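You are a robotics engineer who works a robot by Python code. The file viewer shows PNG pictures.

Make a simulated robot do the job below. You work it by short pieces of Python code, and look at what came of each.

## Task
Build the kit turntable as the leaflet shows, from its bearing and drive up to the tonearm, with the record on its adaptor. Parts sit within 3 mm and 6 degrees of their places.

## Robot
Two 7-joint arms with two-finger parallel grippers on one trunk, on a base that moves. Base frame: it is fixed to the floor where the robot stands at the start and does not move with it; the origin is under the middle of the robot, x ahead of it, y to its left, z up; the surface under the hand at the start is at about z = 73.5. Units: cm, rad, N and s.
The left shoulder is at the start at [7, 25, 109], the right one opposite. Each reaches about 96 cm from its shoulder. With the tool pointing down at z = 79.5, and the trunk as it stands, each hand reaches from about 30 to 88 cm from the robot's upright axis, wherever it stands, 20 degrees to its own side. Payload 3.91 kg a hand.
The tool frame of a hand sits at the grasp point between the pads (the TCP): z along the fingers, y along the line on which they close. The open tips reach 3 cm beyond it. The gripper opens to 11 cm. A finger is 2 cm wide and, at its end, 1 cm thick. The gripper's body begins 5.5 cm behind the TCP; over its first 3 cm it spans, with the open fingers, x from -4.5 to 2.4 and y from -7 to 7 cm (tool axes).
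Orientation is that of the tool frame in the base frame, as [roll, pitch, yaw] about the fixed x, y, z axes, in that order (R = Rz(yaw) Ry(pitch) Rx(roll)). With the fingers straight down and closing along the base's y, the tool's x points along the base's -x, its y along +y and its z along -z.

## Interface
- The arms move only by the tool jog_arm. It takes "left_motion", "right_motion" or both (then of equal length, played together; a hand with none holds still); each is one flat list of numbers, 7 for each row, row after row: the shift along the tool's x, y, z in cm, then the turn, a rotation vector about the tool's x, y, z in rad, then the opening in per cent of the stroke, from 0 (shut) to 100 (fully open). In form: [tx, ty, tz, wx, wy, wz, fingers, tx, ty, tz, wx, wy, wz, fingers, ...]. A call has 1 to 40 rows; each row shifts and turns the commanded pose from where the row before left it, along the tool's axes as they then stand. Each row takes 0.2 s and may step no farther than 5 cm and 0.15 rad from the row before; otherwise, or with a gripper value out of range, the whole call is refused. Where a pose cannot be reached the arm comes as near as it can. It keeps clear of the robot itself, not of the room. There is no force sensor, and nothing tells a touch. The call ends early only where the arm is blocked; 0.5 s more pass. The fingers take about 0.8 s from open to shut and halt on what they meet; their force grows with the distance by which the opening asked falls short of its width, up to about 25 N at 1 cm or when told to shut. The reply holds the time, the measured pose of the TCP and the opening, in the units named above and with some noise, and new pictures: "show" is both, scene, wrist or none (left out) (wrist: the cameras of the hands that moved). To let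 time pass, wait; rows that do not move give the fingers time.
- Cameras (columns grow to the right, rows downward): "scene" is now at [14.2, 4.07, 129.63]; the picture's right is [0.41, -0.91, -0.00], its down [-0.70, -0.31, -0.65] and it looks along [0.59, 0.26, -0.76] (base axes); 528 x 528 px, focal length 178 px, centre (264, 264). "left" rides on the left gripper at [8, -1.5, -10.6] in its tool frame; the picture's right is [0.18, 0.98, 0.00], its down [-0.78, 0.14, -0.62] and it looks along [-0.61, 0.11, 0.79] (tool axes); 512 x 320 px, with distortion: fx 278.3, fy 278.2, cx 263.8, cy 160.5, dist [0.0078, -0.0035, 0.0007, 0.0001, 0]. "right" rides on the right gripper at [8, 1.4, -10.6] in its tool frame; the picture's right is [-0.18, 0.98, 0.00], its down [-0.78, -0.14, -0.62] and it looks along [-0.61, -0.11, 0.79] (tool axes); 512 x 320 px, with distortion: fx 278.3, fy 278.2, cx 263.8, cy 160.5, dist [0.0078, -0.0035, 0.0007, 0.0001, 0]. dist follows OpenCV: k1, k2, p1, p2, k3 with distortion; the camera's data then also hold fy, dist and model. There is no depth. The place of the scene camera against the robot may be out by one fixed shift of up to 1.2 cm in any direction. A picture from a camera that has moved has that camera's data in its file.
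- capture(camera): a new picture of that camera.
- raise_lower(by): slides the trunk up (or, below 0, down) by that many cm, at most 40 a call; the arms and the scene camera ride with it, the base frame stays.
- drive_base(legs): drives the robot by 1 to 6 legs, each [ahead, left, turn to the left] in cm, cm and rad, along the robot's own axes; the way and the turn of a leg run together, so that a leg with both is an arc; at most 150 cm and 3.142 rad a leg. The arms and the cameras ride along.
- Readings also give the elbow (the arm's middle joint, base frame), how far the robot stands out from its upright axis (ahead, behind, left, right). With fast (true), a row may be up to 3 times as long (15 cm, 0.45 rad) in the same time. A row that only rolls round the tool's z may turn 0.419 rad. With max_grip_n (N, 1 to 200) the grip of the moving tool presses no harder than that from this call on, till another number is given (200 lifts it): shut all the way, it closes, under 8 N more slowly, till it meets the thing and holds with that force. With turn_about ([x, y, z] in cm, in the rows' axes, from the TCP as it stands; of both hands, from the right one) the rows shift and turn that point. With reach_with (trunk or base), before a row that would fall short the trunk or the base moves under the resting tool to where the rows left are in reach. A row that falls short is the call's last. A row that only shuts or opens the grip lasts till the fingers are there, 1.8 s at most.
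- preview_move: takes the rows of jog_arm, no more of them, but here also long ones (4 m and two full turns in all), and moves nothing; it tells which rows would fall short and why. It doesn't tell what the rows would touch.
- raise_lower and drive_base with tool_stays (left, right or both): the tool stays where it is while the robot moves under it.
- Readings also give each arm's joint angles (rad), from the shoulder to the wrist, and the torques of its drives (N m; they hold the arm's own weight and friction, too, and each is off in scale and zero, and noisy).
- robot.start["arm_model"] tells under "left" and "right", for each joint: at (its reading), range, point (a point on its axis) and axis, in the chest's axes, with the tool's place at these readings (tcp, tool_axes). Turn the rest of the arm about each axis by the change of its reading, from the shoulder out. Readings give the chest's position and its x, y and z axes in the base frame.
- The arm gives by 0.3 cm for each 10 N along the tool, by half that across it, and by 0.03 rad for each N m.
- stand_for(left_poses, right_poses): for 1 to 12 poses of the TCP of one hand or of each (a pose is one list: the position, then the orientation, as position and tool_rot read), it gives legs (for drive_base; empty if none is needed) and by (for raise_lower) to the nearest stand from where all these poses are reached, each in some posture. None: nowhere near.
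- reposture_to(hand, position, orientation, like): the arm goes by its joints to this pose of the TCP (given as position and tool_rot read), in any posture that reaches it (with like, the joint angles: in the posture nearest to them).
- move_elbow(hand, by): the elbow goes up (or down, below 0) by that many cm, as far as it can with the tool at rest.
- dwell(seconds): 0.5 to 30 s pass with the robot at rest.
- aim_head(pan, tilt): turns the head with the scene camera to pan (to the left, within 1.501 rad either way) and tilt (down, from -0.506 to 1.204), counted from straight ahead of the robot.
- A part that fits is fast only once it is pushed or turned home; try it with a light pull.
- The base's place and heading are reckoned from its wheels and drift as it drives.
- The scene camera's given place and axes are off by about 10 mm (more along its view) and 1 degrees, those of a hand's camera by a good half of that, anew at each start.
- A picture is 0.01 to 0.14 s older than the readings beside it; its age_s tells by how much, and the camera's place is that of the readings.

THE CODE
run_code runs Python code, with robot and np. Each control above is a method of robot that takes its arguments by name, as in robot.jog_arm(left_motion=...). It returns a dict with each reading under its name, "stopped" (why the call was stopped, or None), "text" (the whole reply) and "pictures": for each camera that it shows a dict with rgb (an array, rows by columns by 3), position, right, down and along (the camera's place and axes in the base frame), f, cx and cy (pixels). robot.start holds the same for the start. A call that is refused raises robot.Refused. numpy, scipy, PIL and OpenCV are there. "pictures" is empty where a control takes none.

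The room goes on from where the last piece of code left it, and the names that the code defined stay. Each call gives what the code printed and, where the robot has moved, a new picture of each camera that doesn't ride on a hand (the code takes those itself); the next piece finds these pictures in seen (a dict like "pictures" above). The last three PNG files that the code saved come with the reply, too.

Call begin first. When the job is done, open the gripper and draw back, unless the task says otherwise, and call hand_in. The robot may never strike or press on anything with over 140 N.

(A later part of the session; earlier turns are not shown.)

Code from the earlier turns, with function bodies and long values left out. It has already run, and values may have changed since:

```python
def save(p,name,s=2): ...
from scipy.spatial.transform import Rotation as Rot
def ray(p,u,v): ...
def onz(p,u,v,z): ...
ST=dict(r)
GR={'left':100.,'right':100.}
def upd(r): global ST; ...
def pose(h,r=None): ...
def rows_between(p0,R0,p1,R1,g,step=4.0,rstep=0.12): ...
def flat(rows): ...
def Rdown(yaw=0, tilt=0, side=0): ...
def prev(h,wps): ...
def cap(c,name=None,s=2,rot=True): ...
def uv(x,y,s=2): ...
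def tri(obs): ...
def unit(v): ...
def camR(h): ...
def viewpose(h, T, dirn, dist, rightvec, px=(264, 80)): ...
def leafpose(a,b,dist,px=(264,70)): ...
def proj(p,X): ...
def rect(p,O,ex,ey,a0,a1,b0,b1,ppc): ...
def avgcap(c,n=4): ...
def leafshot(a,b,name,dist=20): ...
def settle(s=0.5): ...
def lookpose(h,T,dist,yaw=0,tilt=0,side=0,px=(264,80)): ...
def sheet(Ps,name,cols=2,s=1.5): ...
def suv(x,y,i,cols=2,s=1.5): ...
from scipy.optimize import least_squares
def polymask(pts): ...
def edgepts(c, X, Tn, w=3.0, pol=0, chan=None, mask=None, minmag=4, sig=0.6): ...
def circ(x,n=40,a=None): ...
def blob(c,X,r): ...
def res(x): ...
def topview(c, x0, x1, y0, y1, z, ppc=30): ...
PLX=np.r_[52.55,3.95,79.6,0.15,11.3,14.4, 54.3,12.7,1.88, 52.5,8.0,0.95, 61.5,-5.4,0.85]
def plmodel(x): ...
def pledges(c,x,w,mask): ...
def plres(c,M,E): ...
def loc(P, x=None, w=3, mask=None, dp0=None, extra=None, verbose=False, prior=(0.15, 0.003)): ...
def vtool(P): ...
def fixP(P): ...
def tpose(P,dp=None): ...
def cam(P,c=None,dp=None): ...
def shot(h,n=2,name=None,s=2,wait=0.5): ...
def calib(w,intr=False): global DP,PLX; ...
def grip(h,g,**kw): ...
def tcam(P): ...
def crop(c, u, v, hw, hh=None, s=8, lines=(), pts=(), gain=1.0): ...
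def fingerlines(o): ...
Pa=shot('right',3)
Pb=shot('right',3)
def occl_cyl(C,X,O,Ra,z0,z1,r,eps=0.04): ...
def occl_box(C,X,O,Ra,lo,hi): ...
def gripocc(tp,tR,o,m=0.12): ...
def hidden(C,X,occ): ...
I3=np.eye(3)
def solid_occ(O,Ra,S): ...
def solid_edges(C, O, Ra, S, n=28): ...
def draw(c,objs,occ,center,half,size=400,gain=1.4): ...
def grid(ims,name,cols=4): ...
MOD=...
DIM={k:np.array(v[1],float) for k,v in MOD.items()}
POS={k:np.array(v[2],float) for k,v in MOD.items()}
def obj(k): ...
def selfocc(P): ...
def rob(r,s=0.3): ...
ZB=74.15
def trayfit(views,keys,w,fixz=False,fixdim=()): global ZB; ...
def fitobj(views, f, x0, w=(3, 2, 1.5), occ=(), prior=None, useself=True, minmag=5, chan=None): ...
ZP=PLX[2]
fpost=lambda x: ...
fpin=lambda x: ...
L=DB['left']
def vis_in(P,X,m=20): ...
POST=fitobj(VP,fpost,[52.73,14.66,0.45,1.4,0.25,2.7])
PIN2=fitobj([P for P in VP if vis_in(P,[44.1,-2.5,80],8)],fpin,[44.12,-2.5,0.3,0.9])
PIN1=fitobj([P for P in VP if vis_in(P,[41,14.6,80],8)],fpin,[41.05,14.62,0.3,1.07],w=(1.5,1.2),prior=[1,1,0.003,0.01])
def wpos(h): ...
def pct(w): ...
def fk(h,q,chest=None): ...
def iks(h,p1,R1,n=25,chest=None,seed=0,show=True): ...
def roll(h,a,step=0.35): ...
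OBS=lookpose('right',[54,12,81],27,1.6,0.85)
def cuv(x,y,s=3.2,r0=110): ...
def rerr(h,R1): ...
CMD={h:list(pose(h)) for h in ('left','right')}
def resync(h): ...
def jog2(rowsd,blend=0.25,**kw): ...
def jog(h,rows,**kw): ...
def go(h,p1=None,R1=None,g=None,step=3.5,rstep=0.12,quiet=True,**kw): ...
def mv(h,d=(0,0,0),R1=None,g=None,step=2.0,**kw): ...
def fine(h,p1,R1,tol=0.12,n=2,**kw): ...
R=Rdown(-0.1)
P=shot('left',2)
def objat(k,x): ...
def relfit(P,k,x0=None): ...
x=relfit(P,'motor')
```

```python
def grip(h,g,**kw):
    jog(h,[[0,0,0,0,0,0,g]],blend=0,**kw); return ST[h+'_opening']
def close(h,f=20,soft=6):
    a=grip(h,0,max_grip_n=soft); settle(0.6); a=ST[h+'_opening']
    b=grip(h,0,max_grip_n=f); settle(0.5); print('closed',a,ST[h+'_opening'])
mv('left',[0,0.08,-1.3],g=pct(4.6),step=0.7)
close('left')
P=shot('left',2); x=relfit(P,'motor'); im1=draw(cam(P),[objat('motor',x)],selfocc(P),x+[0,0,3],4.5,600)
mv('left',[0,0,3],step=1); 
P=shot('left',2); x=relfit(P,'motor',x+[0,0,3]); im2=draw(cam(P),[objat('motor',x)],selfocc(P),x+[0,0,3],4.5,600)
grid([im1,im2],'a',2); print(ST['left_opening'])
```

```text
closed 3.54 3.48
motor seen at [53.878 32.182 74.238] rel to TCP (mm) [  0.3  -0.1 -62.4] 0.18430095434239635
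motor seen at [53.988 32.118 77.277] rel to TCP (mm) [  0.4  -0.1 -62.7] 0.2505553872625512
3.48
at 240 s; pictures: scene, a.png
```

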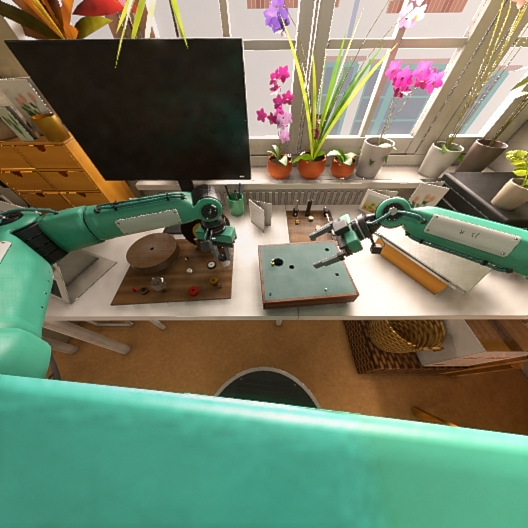

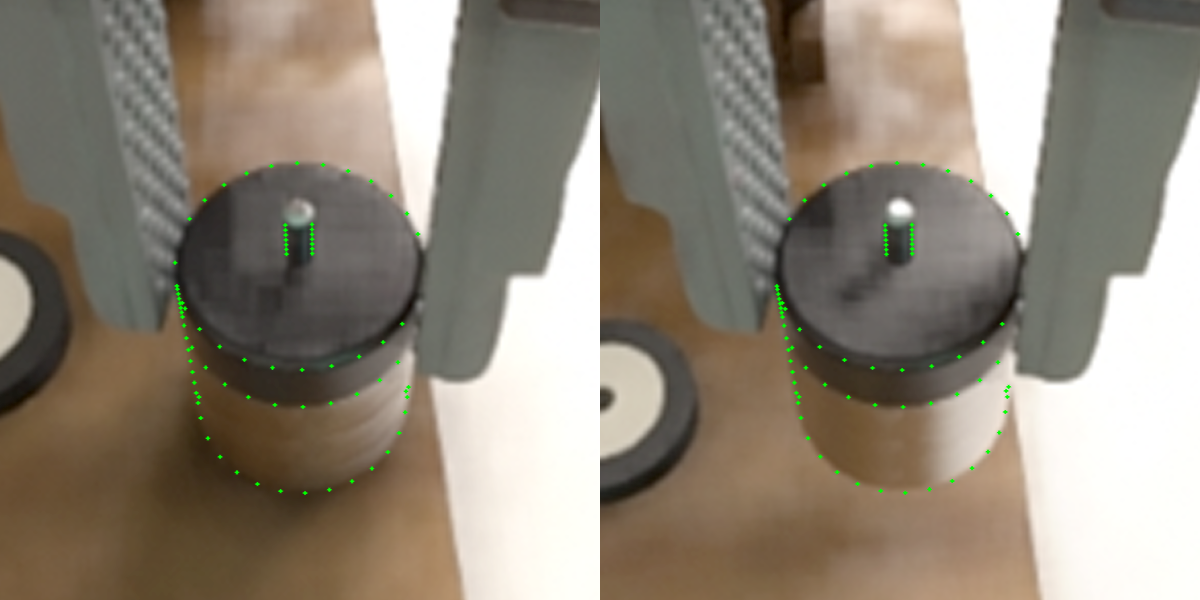

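```python
HOLES={'big':0,'small':1,'pil':2}
def hole(n): j=HOLES[n]; return PLX[6+3*j:9+3*j]
STATIC={n:(np.r_[hole(n)[:2],ZP],I3,[('ring',0,hole(n)[2])]) for n in HOLES}
STATIC['post']=(np.r_[POST[:2],ZP],I3,[('cyl_b',0,POST[3],POST[2]),('cyl_s',POST[3],POST[5]-0.1,POST[4])])
STATIC['pin1']=(np.r_[PIN1[:2],ZP],I3,[('cyl_s',0,1.0,0.3)])
STATIC['pin2']=(np.r_[PIN2[:2],ZP],I3,[('cyl_s',0,1.0,0.3)])
def otherocc(P):
    h='left' if P['h']=='right' else 'right'
    return gripocc(*pose(h),ST[h+'_opening'],0.25)
def loc2(P,occ=(),prior=(0.12,0.001),ws=(3,2,1.5),static=None):
    dp=np.zeros(6); static=STATIC if static is None else static
    occ=list(occ)+selfocc(P)+otherocc(P)+sum([solid_occ(*o) for o in static.values()],[])
    c0=cam(P,None,dp); F=[]
    cs,sn=np.cos(PLX[3]),np.sin(PLX[3]); ex=np.array([cs,sn,0]); ey=np.array([-sn,cs,0]); O=PLX[:3]; t=np.linspace(-0.97,0.97,60)[:,None]
    for X,T in [(O+ex*PLX[4]+ey*PLX[5]*t,ey),(O-ex*PLX[4]+ey*PLX[5]*t,ey),(O+ey*PLX[5]+ex*PLX[4]*t,ex),(O-ey*PLX[5]+ex*PLX[4]*t,ex)]:
        F.append((X,np.tile(T,(60,1)),[-1,1,0],0.7))
    for n,o in static.items():
        X,T=solid_edges(c0['position'],*o); F.append((X,T,None,1.0))
    G=[]
    for X,T,ch,w in F:
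        v=~hidden(c0['position'],X,occ); U=proj(c0,X)
        v&=(U[:,1]<205)&(U[:,1]>2)&(U[:,0]>2)&(U[:,0]<509)&((X-c0['position'])@c0['along']>2)
        if v.sum()>2: G.append((X[v],T[v],ch,w))
    for ww in ws:
        c=cam(P,None,dp); Xs=[];Es=[];Ns=[];Ws=[]
        for X,T,ch,w in G:
            e=edgepts(c,X,T,ww,0,ch,minmag=5); Xs.append(X[e[0]]);Es.append(e[1]);Ns.append(e[2]);Ws.append(w*np.minimum(e[3]/15,1))
        Xs,Es,Ns,Ws=np.vstack(Xs),np.vstack(Es),np.vstack(Ns),np.concatenate(Ws)
        f0=lambda d:np.sum((proj(cam(P,None,d),Xs)-Es)*Ns,1)
        o=least_squares(lambda d:np.r_[rob(f0(d),max(0.25,ww/5))*Ws,0.4*d/np.r_[[prior[0]]*3,[prior[1]]*3]],dp,x_scale=[1,1,1,.03,.03,.03]); dp=o.x
    P['dp']=dp; P['res']=float(np.median(np.abs(f0(dp)))); P['n']=len(Xs); P['sd']=0.4*np.sqrt(np.diag(np.linalg.inv(o.jac.T@o.jac)))[:3]
    return dp
HELD={}
def heldpose(h,P=None):
    tp,tR=pose(h) if P is None else tpose(P)
    return tp+tR@HELD[h][1]
def look2(k,target,h='left',half=4,zc=1.0,name='a',tiltprior=0.02,both=True,wait=0.5):
    o='right' if h=='left' else 'left'
    P=shot(h,2,wait=wait); V=[P]
    if both: V.append(shot(o,2,wait=0))
    x0=heldpose(h,P)
    occ=solid_occ(*objat(k,x0))
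    for Q in V: loc2(Q,occ)
    x0=heldpose(h,P); tp,tR=tpose(P)
    socc=sum([solid_occ(*o_) for o_ in STATIC.values()],[])+gripocc(tp,tR,P['open'],0.15)
    t0=Rot.from_matrix(tR@HELD[h][2]).apply([0,0,1]); t0=np.array([-t0[1],t0[0]])
    x=fitobj(V,lambda x:objat(k,x),np.r_[x0,t0],w=(2.5,1.5,1.2),occ=socc,prior=[.1,.1,.1,tiltprior,tiltprior])
    print('loc',[(round(Q['res'],2),Q['n'],(Q['dp'][:3]*10).round(1).tolist()) for Q in V],'fit',round(fitobj.info['med'],2),fitobj.info['n'])
    print('  via tool: d mm',((x0-target)*10).round(2),' | fit: d mm',((x[:3]-target)*10).round(2),'tilt mrad',(x[3:]*1e3).round(0),'open',P['open'])
    ims=[draw(cam(Q),[objat(k,x)]+list(STATIC.values()),socc+selfocc(Q),x[:3]+[0,0,zc],half,700) for Q in V]
    if name: grid(ims,name,2)
    look2.V=V; look2.x0=x0
    return x
def sethold(h,k,P,x):
    tp,tR=tpose(P); HELD[h]=(k,tR.T@(np.array(x[:3])-tp),tR.T@objat(k,x)[1]); print('held',HELD[h][1])
sethold('left','motor',P,x)
def goheld(h,X,R,**kw): return go(h,np.array(X)-R@HELD[h][1],R,**kw)
TG=np.r_[hole('big')[:2],ZP]
mv('left',[0,0,8]); R=Rdown(-0.9); goheld('left',TG+[0,0,5],R); goheld('left',TG+[0,0,3.4],R)
x=look2('motor',TG,half=5)
```

```text
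held [-0.04  -0.016  6.269]
loc [(0.08, 190, [0.5, -0.2, 0.5]), (0.07, 232, [-0.2, -0.7, 0.5])] fit 0.26 [74, 52]
  via tool: d mm [-0.85 -0.61 34.62]  | fit: d mm [-0.74 -0.42 35.27] tilt mrad [-0. -8.] open 3.48
at 244 s; pictures: scene, a.png
```

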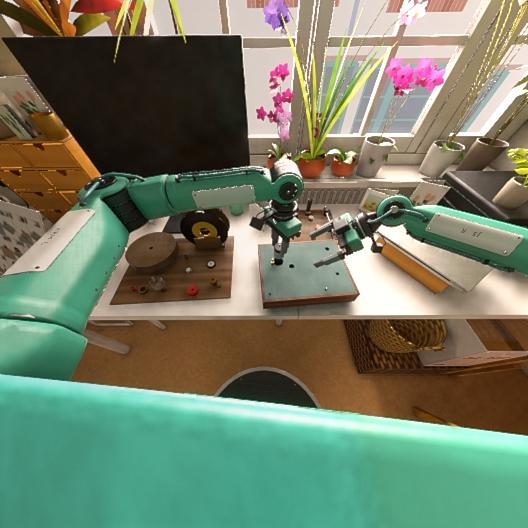

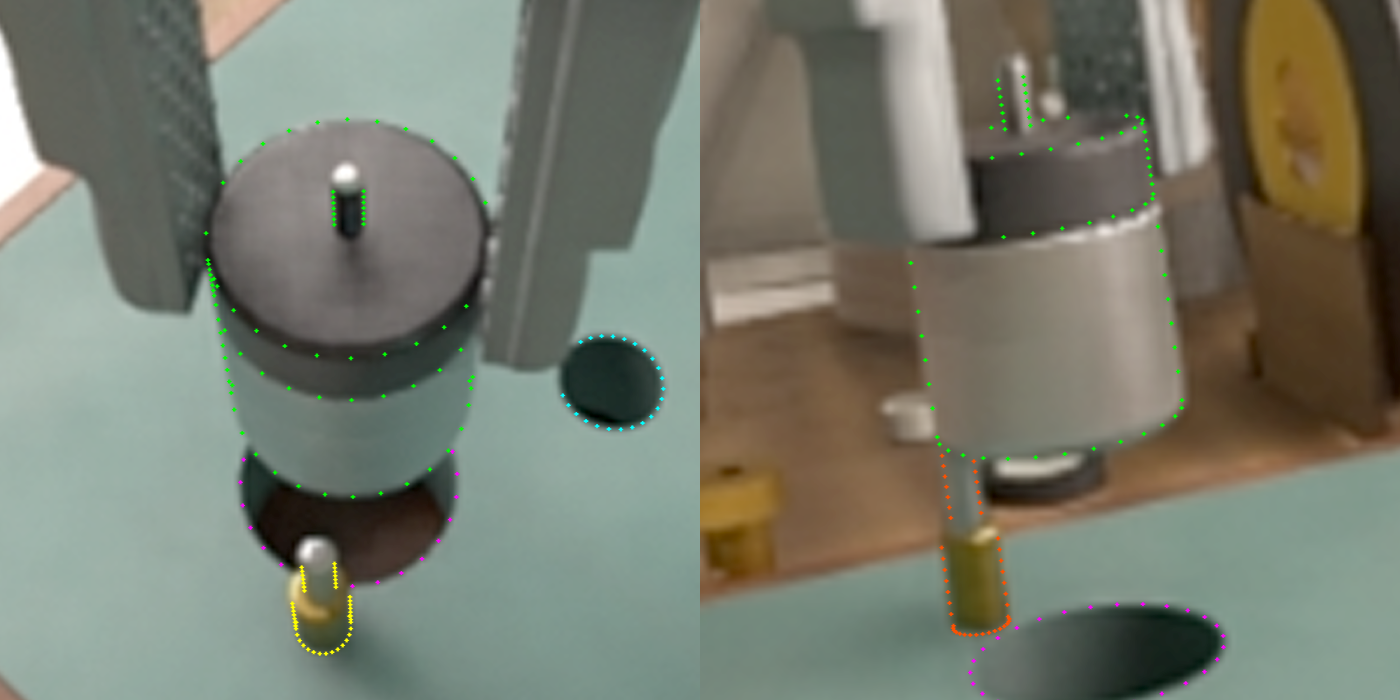

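```python
def align(k,TG,dz,h='left',tol=0.03,n=6,half=4,zc=1.0,gain=0.8,**kw):
    for i in range(n):
        x=look2(k,TG,h,half,zc,**kw); e=TG-x[:3]; e[2]+=dz
        if np.hypot(*e[:2])<tol or i==n-1: return x
        mv(h,np.r_[e[:2]*gain,e[2]*0.7 if abs(e[2])>0.12 else 0])
mv('left',[0.07,0.04,-3.15],step=0.8)
x=align('motor',TG,0.3)
```

```text
loc [(0.09, 148, [-0.3, -0.4, -0.6]), (0.08, 183, [0.1, -0.8, 0.2])] fit 0.19 [61, 51]
  via tool: d mm [ 0.52 -0.3   2.57]  | fit: d mm [ 0.51 -0.03  3.24] tilt mrad [ 3. -3.] open 3.48
loc [(0.08, 145, [0.1, -0.5, 0.2]), (0.08, 180, [0.1, -0.7, 0.3])] fit 0.23 [66, 56]
  via tool: d mm [0.28 0.79 2.37]  | fit: d mm [0.17 1.18 3.05] tilt mrad [ 7. -2.] open 3.48
loc [(0.08, 144, [0.7, -0.1, 0.3]), (0.08, 182, [0.1, -0.8, 0.3])] fit 0.19 [62, 54]
  via tool: d mm [ 0.22 -0.19  3.06]  | fit: d mm [0.22 0.13 3.81] tilt mrad [ 3. -7.] open 3.48
at 248 s; pictures: scene, a.png
```

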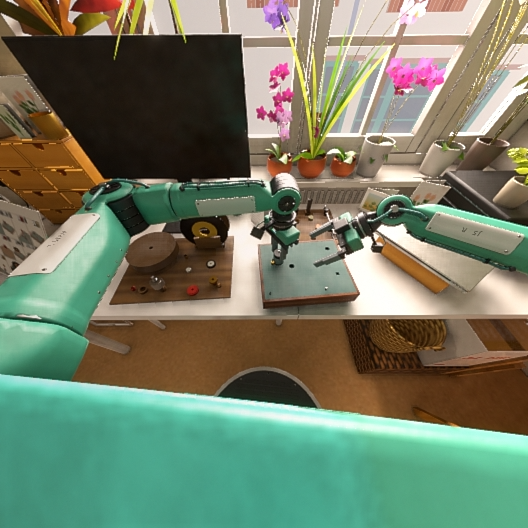

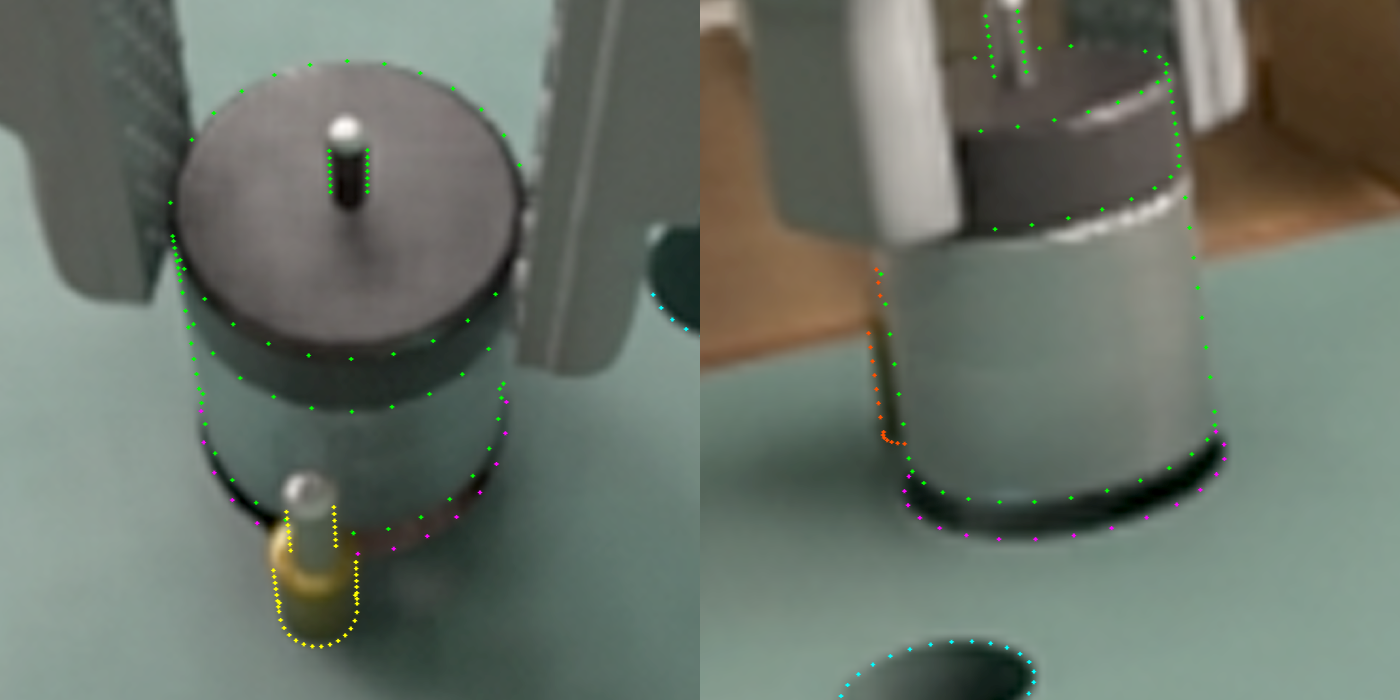

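```python
RP=Rot.from_euler('z',PLX[3]).as_matrix()
PLOCC=[('b',PLX[:3].copy(),RP,[-12,-15,-5],[12,15,-0.03])]
def look2(k,target,h='left',half=4,zc=1.0,name='a',tiltprior=0.02,both=True,wait=0.5,x0=None,ws=(2.5,1.5,1.2),pp=0.1):
    o='right' if h=='left' else 'left'
    P=shot(h,2,wait=wait); V=[P]
    if both: V.append(shot(o,2,wait=0))
    xi=heldpose(h,P) if x0 is None else np.array(x0[:3])
    occ=solid_occ(*objat(k,xi))
    for Q in V: loc2(Q,occ)
    tp,tR=tpose(P); t0=np.zeros(2)
    if x0 is None:
        xi=heldpose(h,P); t0=(tR@HELD[h][2])[:,2]; t0=np.array([-t0[1],t0[0]])
    socc=sum([solid_occ(*o_) for o_ in STATIC.values()],[])+gripocc(tp,tR,P['open'],0.15)+PLOCC
    x=fitobj(V,lambda x:objat(k,x),np.r_[xi,t0],w=ws,occ=socc,prior=[pp,pp,pp,tiltprior,tiltprior])
    print('loc',[(round(Q['res'],2),Q['n'],(Q['dp'][:3]*10).round(1).tolist()) for Q in V],'fit',round(fitobj.info['med'],2),fitobj.info['n'])
    print('  via tool: d mm',((xi-target)*10).round(2),' | fit: d mm',((x[:3]-target)*10).round(2),'tilt mrad',(x[3:]*1e3).round(0),'open',P['open'],'lag',((tp-CMD[h][0])*10).round(1),'tq',ST[h+'_joint torques'][:4])
    ims=[draw(cam(Q),[objat(k,x)]+list(STATIC.values()),socc+selfocc(Q),x[:3]+[0,0,zc],half,700) for Q in V]
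    if name: grid(ims,name,2)
    look2.V=V; look2.x0=xi
    return x
mv('left',[0,0,-0.9],step=0.25); x=look2('motor',TG,zc=2)
```

```text
loc [(0.09, 125, [-0.2, -1.4, 0.1]), (0.08, 177, [0.2, -0.7, 0.0])] fit 0.23 [53, 37]
  via tool: d mm [ 0.15 -0.64 -6.03]  | fit: d mm [ 0.03 -0.18 -5.93] tilt mrad [12.  6.] open 3.48 lag [0.4 0.  0.3] tq [27.41, -1.87, 11.6, 1.61]
at 250 s; pictures: scene, a.png
```

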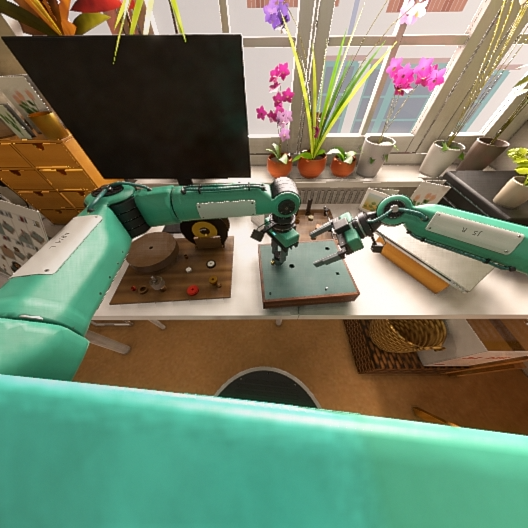

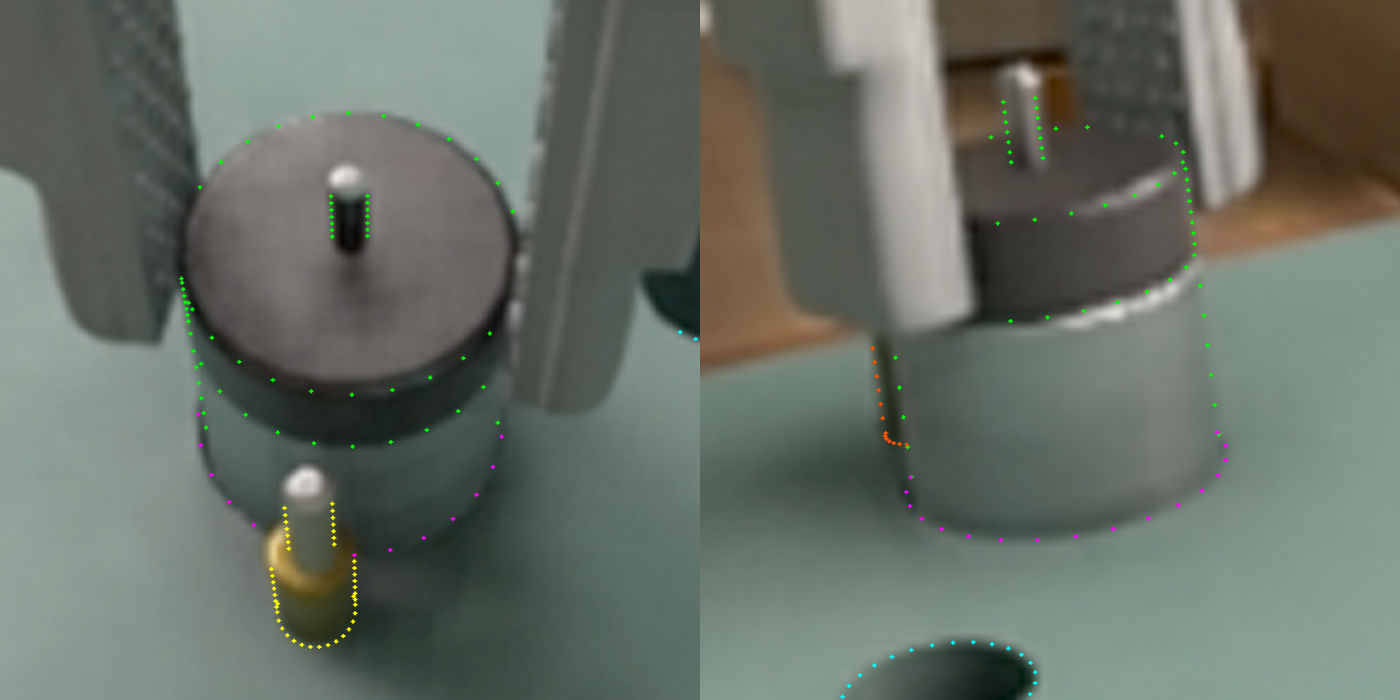

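```python
mv('left',[0,0,-2.0],step=0.3); x=look2('motor',TG,zc=3)
mv('left',[0,0,-0.4],step=0.2); x=look2('motor',TG,zc=3)
mv('left',[0,0,-0.25],step=0.15); x=look2('motor',TG,zc=3)
```

```text
loc [(0.08, 98, [0.1, -1.0, -0.0]), (0.08, 151, [0.2, -0.8, 0.1])] fit 0.2 [44, 28]
  via tool: d mm [ -0.39  -0.75 -26.07]  | fit: d mm [ -0.28  -0.69 -26.11] tilt mrad [2. 0.] open 3.48 lag [-0.1 -0.1  0.2] tq [26.16, -1.45, 11.05, 2.22]
loc [(0.11, 99, [0.2, -0.2, -0.6]), (0.08, 158, [0.3, -0.8, 0.1])] fit 0.19 [35, 26]
  via tool: d mm [  0.56  -0.51 -29.47]  | fit: d mm [  0.42  -0.35 -29.37] tilt mrad [1. 8.] open 3.48 lag [0.8 0.5 0.8] tq [26.5, -0.72, 10.38, 0.32]
loc [(0.13, 102, [0.2, -0.3, -0.6]), (0.08, 156, [0.2, -0.4, -0.8])] fit 0.2 [36, 27]
  via tool: d mm [  0.61  -0.49 -29.48]  | fit: d mm [  0.42  -0.62 -29.72] tilt mrad [-3. 10.] open 3.48 lag [0.9 0.5 3.3] tq [25.2, -0.44, 9.73, 0.51]
at 254 s; pictures: scene, a.png
```

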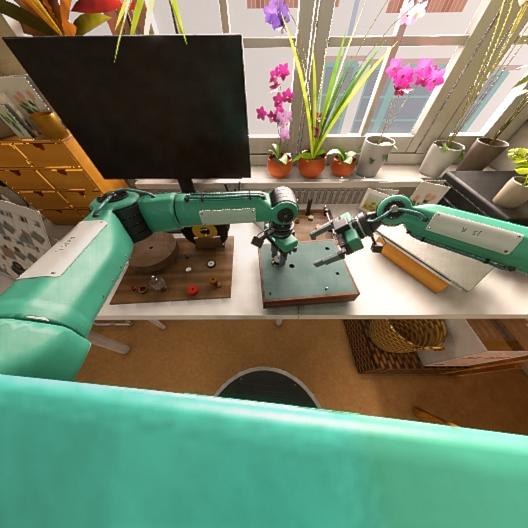

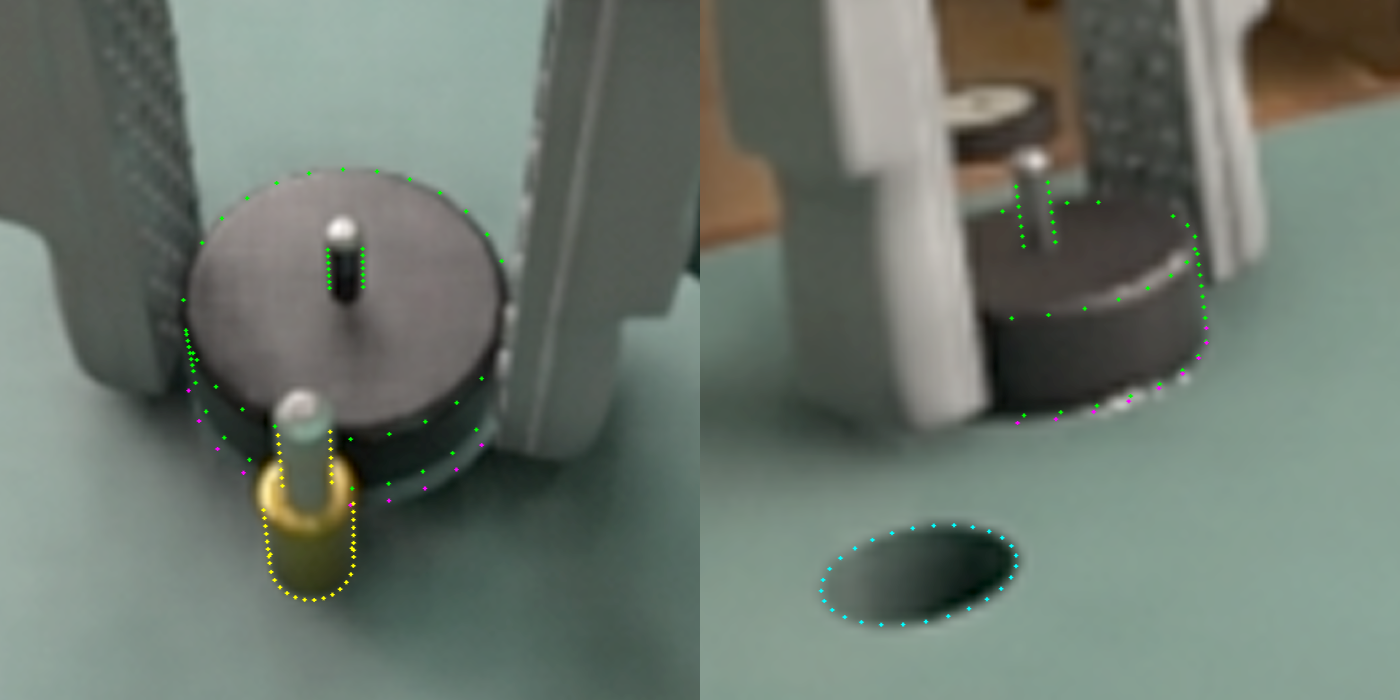

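```python
mv('left',[0,0,-0.25],step=0.15); x=look2('motor',TG,zc=3)
mv('left',[0,0,0.55],step=0.2); x=look2('motor',TG,zc=3)
mv('left',[0,0,0.4],step=0.2); x=look2('motor',TG,zc=3)
```

```text
!! off by left [0.065 0.091 0.742]
loc [(0.11, 102, [-0.1, -0.4, -0.8]), (0.08, 156, [0.5, -0.8, -0.9])] fit 0.18 [37, 27]
  via tool: d mm [  0.63  -0.38 -29.53]  | fit: d mm [  0.53  -0.35 -29.46] tilt mrad [-1.  2.] open 3.48 lag [0.8 0.5 5.8] tq [22.84, -0.86, 6.66, -0.15]
loc [(0.12, 104, [0.3, -0.3, -0.8]), (0.08, 156, [0.4, -1.2, -0.7])] fit 0.17 [35, 27]
  via tool: d mm [  0.55  -0.36 -29.49]  | fit: d mm [  0.46  -0.25 -29.55] tilt mrad [6. 7.] open 3.48 lag [0.8 0.4 0.3] tq [26.53, -1.51, 11.3, 1.26]
loc [(0.12, 104, [0.1, -0.4, -0.1]), (0.07, 153, [0.3, -1.0, -0.7])] fit 0.21 [47, 27]
  via tool: d mm [  0.06  -0.68 -25.64]  | fit: d mm [  0.09  -0.72 -25.66] tilt mrad [-5. -1.] open 3.48 lag [0.3 0.2 0.2] tq [25.6, 0.31, 11.42, 0.85]
at 258 s; pictures: scene, a.png
```

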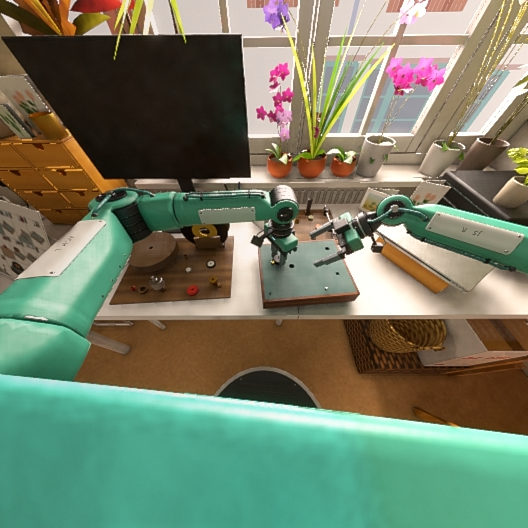

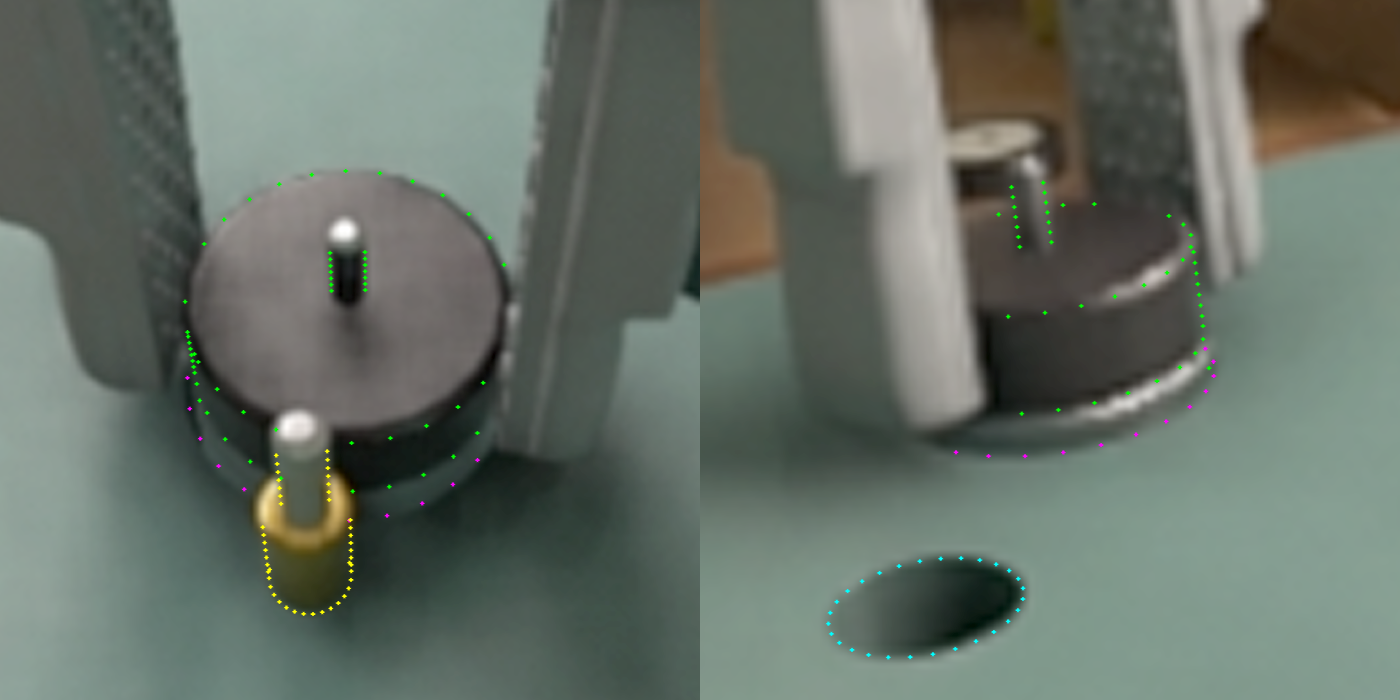

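```python
mv('left',[0,0.03,-0.45],step=0.2)
grip('left',pct(4.4),max_grip_n=10); settle()
mv('left',[0,0,3.5],step=1)
x=look2('motor',TG,zc=3.5,x0=TG+[0,0,-2.95]); XM=x.copy()
```

```text
loc [(0.08, 145, [0.1, -0.4, 0.3]), (0.09, 195, [0.3, -1.2, -0.7])] fit 0.23 [44, 52]
  via tool: d mm [  0.    0.  -29.5]  | fit: d mm [ -0.16  -0.42 -29.38] tilt mrad [ 2. -0.] open 4.44 lag [ 0.8 -0.2  0.8] tq [25.83, -0.31, 9.66, 1.47]
at 262 s; pictures: scene, a.png
```

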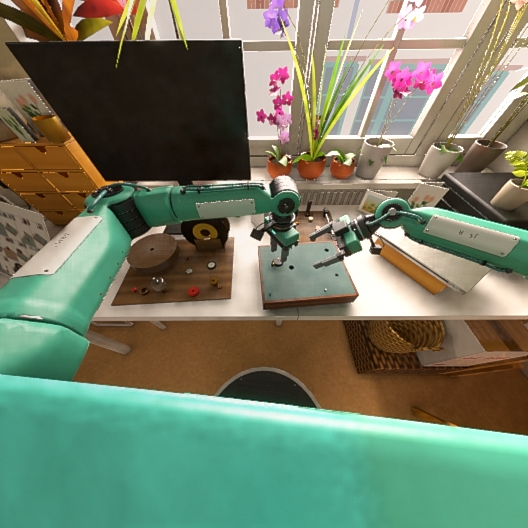

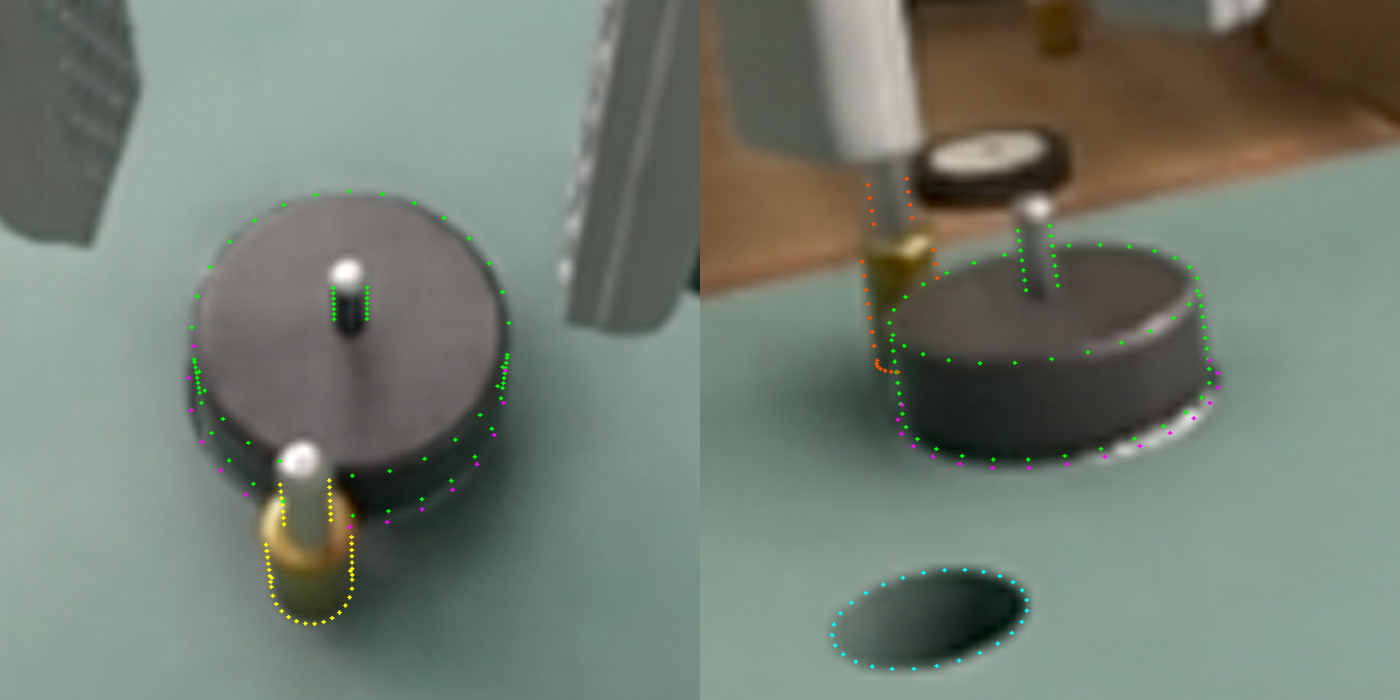

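```python
del STATIC['big']
STATIC['motor']=(XM[:3].copy(),I3,[('occ',2.9,4.15,1.78),('cyl_s',3.1,4.0,1.772),('cyl_s',4.25,5.15,0.19)])
def approach(k,yaw,tip,width,h='left',above=1.5,zsafe=90,hh=None):
    # TCP over the part, tips 'above' cm over their grasp height
    R=Rdown(yaw); p=CMD[h][0].copy()
    if p[2]<zsafe-0.1: go(h,[p[0],p[1],zsafe])
    go(h,np.r_[POS[k],max(zsafe,p[2])],R,g=pct(width))
    go(h,np.r_[POS[k],ZB+tip+3+above+1.5],R); go(h,np.r_[POS[k],ZB+tip+3+above],R,step=0.8)
    return check(k,h)
def check(k,h='left',name='a',half=2.8,x0=None):
    P=shot(h,2); x=fitobj([P],lambda x:objat(k,x),np.r_[POS[k],ZB] if x0 is None else x0,prior=[.2,.2,.02]); tp,tR=tpose(P)
    print(k,'seen at',x,'rel to TCP (mm)',((x-tp)*10).round(1),'med',round(fitobj.info['med'],2),'cmd-read',((CMD[h][0]-tp)*10).round(1),'open',P['open'])
    S=MOD[k][0](DIM[k]); zt=max(s[2] for s in S if s[0].startswith('cyl'))
    check.im=draw(cam(P),[objat(k,x)],selfocc(P),x+[0,0,zt/2],half,600)
    if name: grid([check.im],name,1)
    check.P=P; check.d=x-tp
    return x
x=approach('pad',0,0.55,2.9)
```

```text
pad seen at [51.102 45.447 74.206] rel to TCP (mm) [ -1.1   0.7 -49.4] med 0.23 cmd-read [-1.2  1.2  0.8] open 2.86
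at 268 s; pictures: scene, a.png
```

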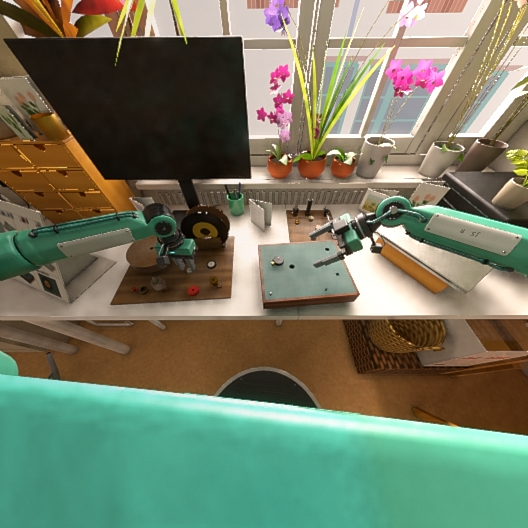

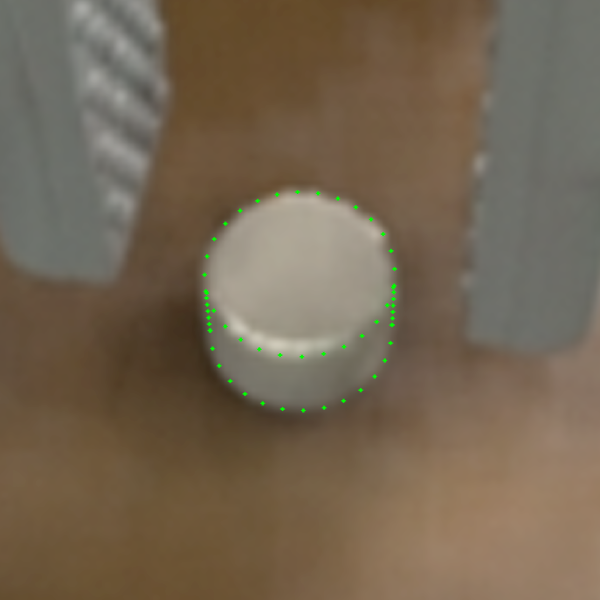

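```python
def grab(k,tip,h='left',f=18,lift=2.0,half=2.8):
    d=check.d; mv(h,[d[0]*0.8,d[1]*0.8,d[2]+3+tip],step=0.5)
    x=check(k,h,None,half); ims=[check.im]; d=check.d
    if abs(d[1])>0.1 or abs(d[0])>0.15 or abs(d[2]+3+tip)>0.12:
        mv(h,np.array([d[0],d[1],d[2]+3+tip])*0.7); x=check(k,h,None,half)
    close(h,f)
    x=check(k,h,None,half,x0=np.r_[tpose(check.P)[0][:2],ZB]); ims.append(check.im); sethold(h,k,check.P,x)
    mv(h,[0,0,lift],step=0.5)
    P=shot(h,2); x0=heldpose(h,P); x=fitobj([P],lambda x:objat(k,x),x0,prior=[.1,.1,.03]); print('after lift: shift mm',((x-x0)*10).round(2),P['open'])
    S=MOD[k][0](DIM[k]); zt=max(s[2] for s in S if s[0].startswith('cyl'))
    ims.append(draw(cam(P),[objat(k,x)],selfocc(P),x+[0,0,zt/2],half,600)); grid(ims,'a',3)
grab('pad',0.5)
```

```text
pad seen at [51.061 45.559 74.211] rel to TCP (mm) [  0.5   0.6 -35.6] med 0.3 cmd-read [-0.   0.5  0.2] open 2.86
closed 1.69 1.64
pad seen at [51.092 45.543 74.213] rel to TCP (mm) [  0.2  -0.1 -36.1] med 0.15 cmd-read [-0.7  0.1 -0.4] open 1.64
held [-0.028  0.013  3.615]
after lift: shift mm [ 0.06 -0.07 -0.03] 1.64
at 275 s; pictures: scene, a.png
```

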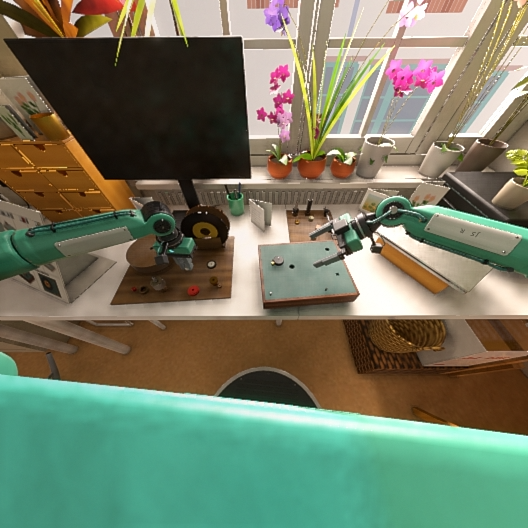

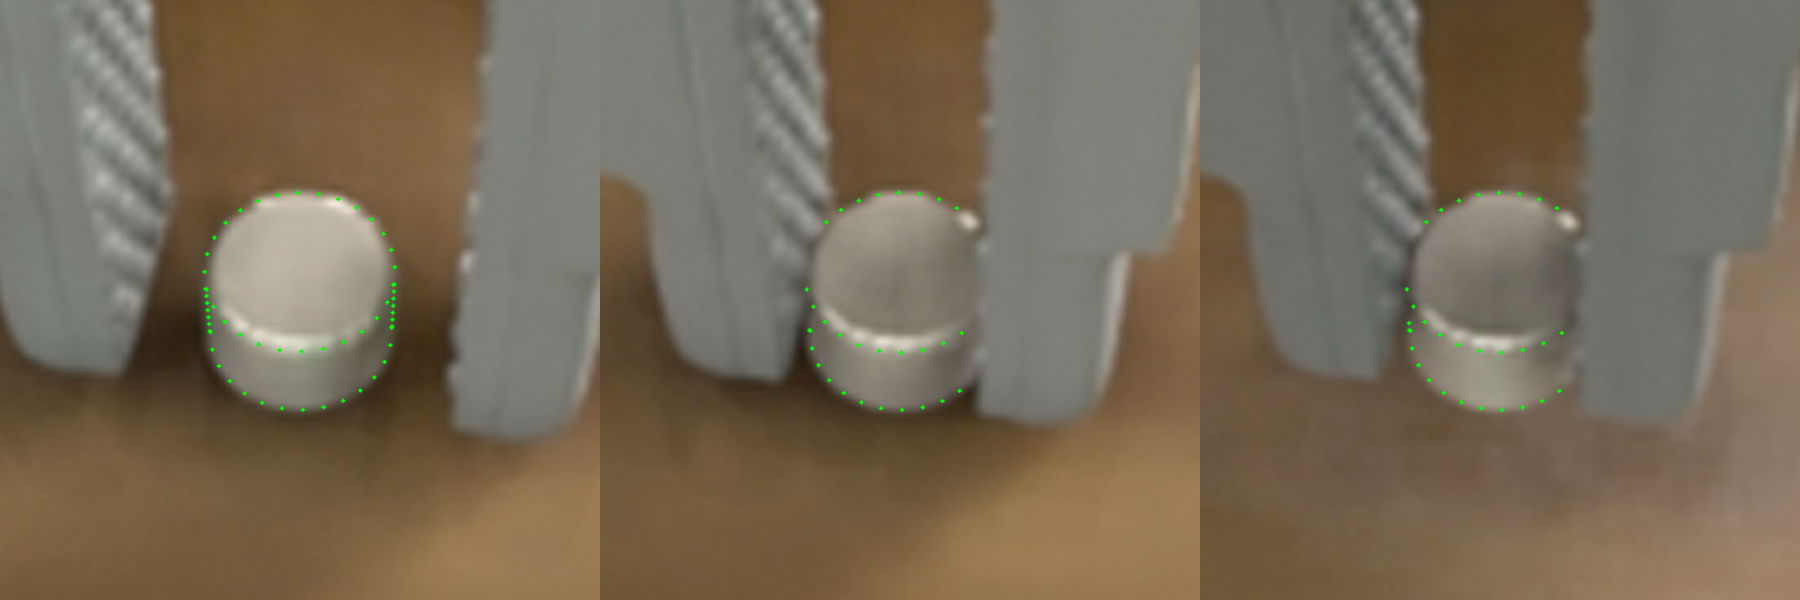

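```python
OBS2=lookpose('right',[52.5,8,80.5],29,1.6,0.9); print(OBS2[0])
go('right',*OBS2)
TG=np.r_[hole('small')[:2],ZP]
go('left',[51,45.5,90]); R=Rdown(-1.1); goheld('left',TG+[0,0,7],R); goheld('left',TG+[0,0,1.5],R,step=2)
x=look2('pad',TG,half=3,zc=0.5)
```

```text
[52.433 -6.409 88.628]
loc [(0.08, 158, [-0.8, 0.0, 0.7]), (0.08, 219, [-0.0, -0.6, -0.1])] fit 0.23 [19, 26]
  via tool: d mm [ 0.44 -0.59 13.9 ]  | fit: d mm [ 0.17 -0.08 14.97] tilt mrad [-16.  -7.] open 1.64 lag [-0.2 -0.2 -0.6] tq [25.8, -0.67, 10.44, 1.31]
at 281 s; pictures: scene, a.png
```

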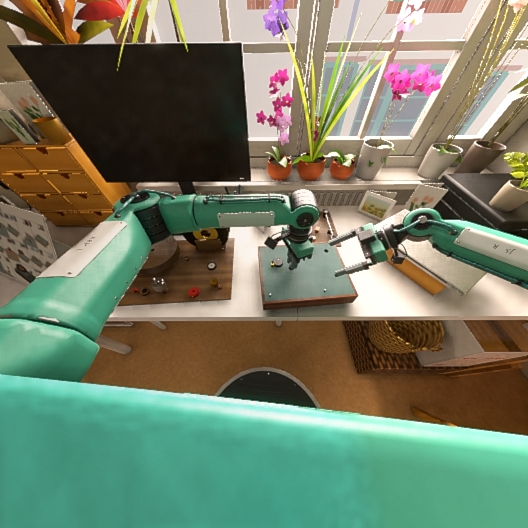

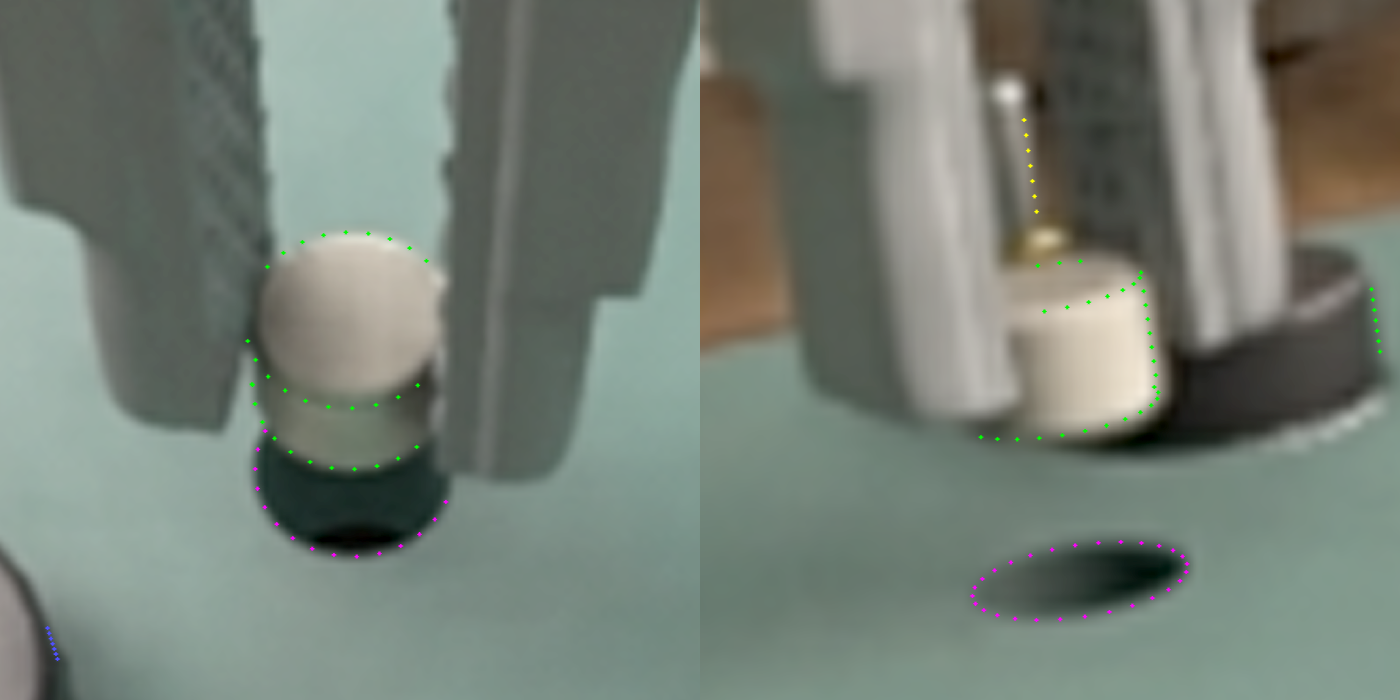

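```python
mv('left',[-0.02,0.02,-1.2],step=0.4)
x=align('pad',TG,0.25,half=2.2,zc=0.3,tiltprior=0.005)
```

```text
loc [(0.09, 142, [-0.6, 0.2, 0.6]), (0.08, 217, [-0.0, -0.6, -0.2])] fit 0.2 [16, 28]
  via tool: d mm [0.31 0.07 2.93]  | fit: d mm [0.05 0.73 4.07] tilt mrad [ 1. -7.] open 1.64 lag [-0.1  0.2  0.5] tq [26.42, -0.55, 10.44, 1.48]
loc [(0.09, 143, [-0.1, -0.5, 0.8]), (0.08, 205, [-0.1, -0.5, -0.2])] fit 0.15 [20, 28]
  via tool: d mm [ 0.22 -0.9   1.03]  | fit: d mm [-0.16 -0.29  2.28] tilt mrad [ 1. -7.] open 1.64 lag [-0.2 -0.2 -0.3] tq [26.61, -0.33, 10.71, 1.61]
loc [(0.09, 143, [-0.2, -0.6, 0.8]), (0.08, 202, [-0.1, -0.5, -0.1])] fit 0.15 [17, 28]
  via tool: d mm [ 0.26 -0.84  1.01]  | fit: d mm [-0.11 -0.2   2.27] tilt mrad [ 1. -7.] open 1.64 lag [-0.3 -0.3 -0.4] tq [25.62, -1.03, 9.95, 1.65]
at 285 s; pictures: scene, a.png
```

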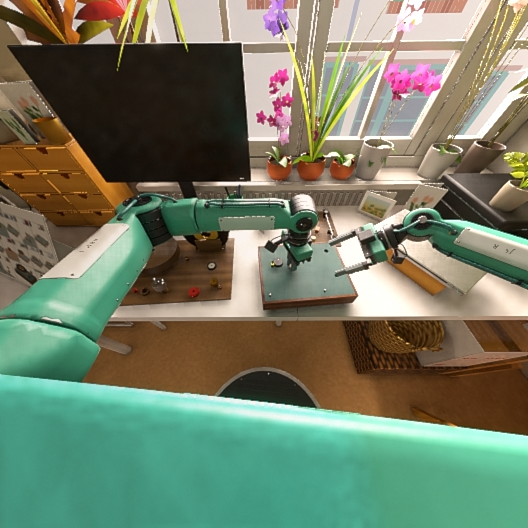

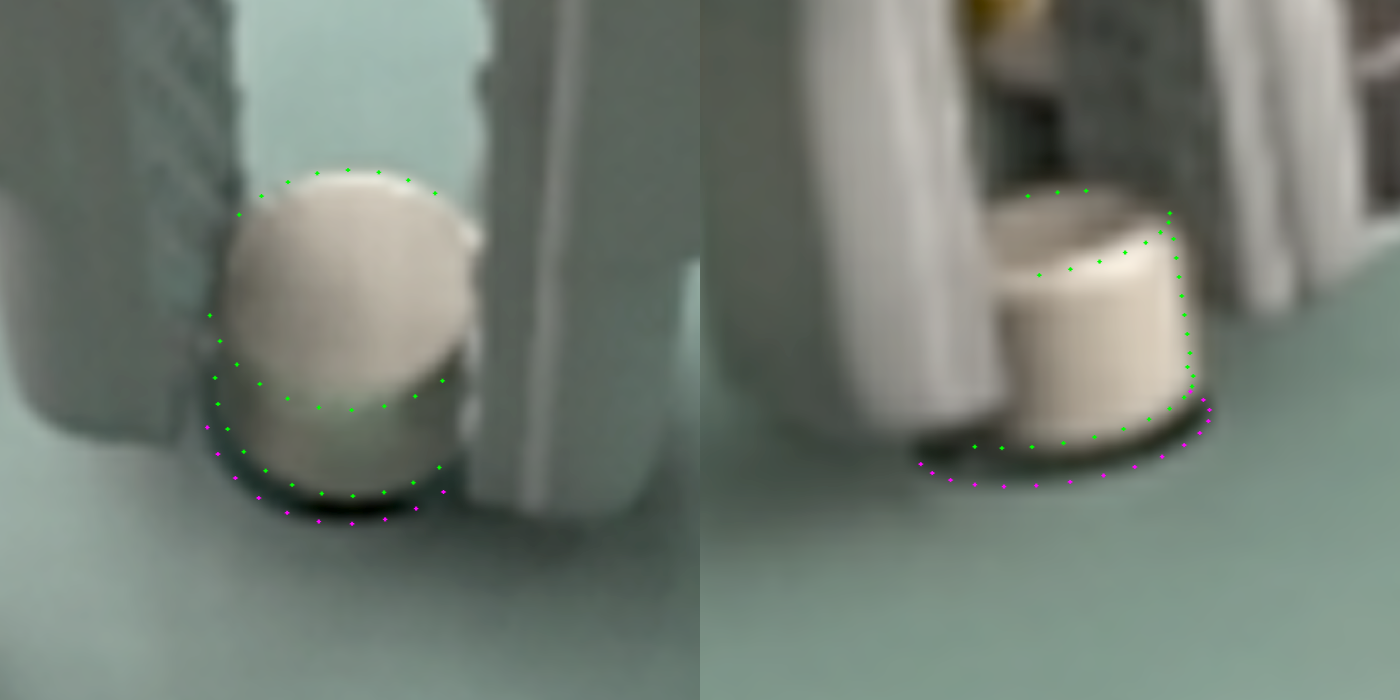

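```python
mv('left',[0,0.02,-0.62],step=0.15)
x=look2('pad',TG,half=2.2,zc=0.6,tiltprior=0.005)
```

```text
loc [(0.09, 128, [-0.2, 0.0, -0.0]), (0.08, 196, [-0.0, -0.6, -0.1])] fit 0.22 [11, 17]
  via tool: d mm [-0.11  0.19 -4.56]  | fit: d mm [-0.39  1.09 -3.05] tilt mrad [-0. -7.] open 1.64 lag [-0.6  0.5  0.3] tq [25.0, -0.46, 10.63, 1.46]
at 287 s; pictures: scene, a.png
```

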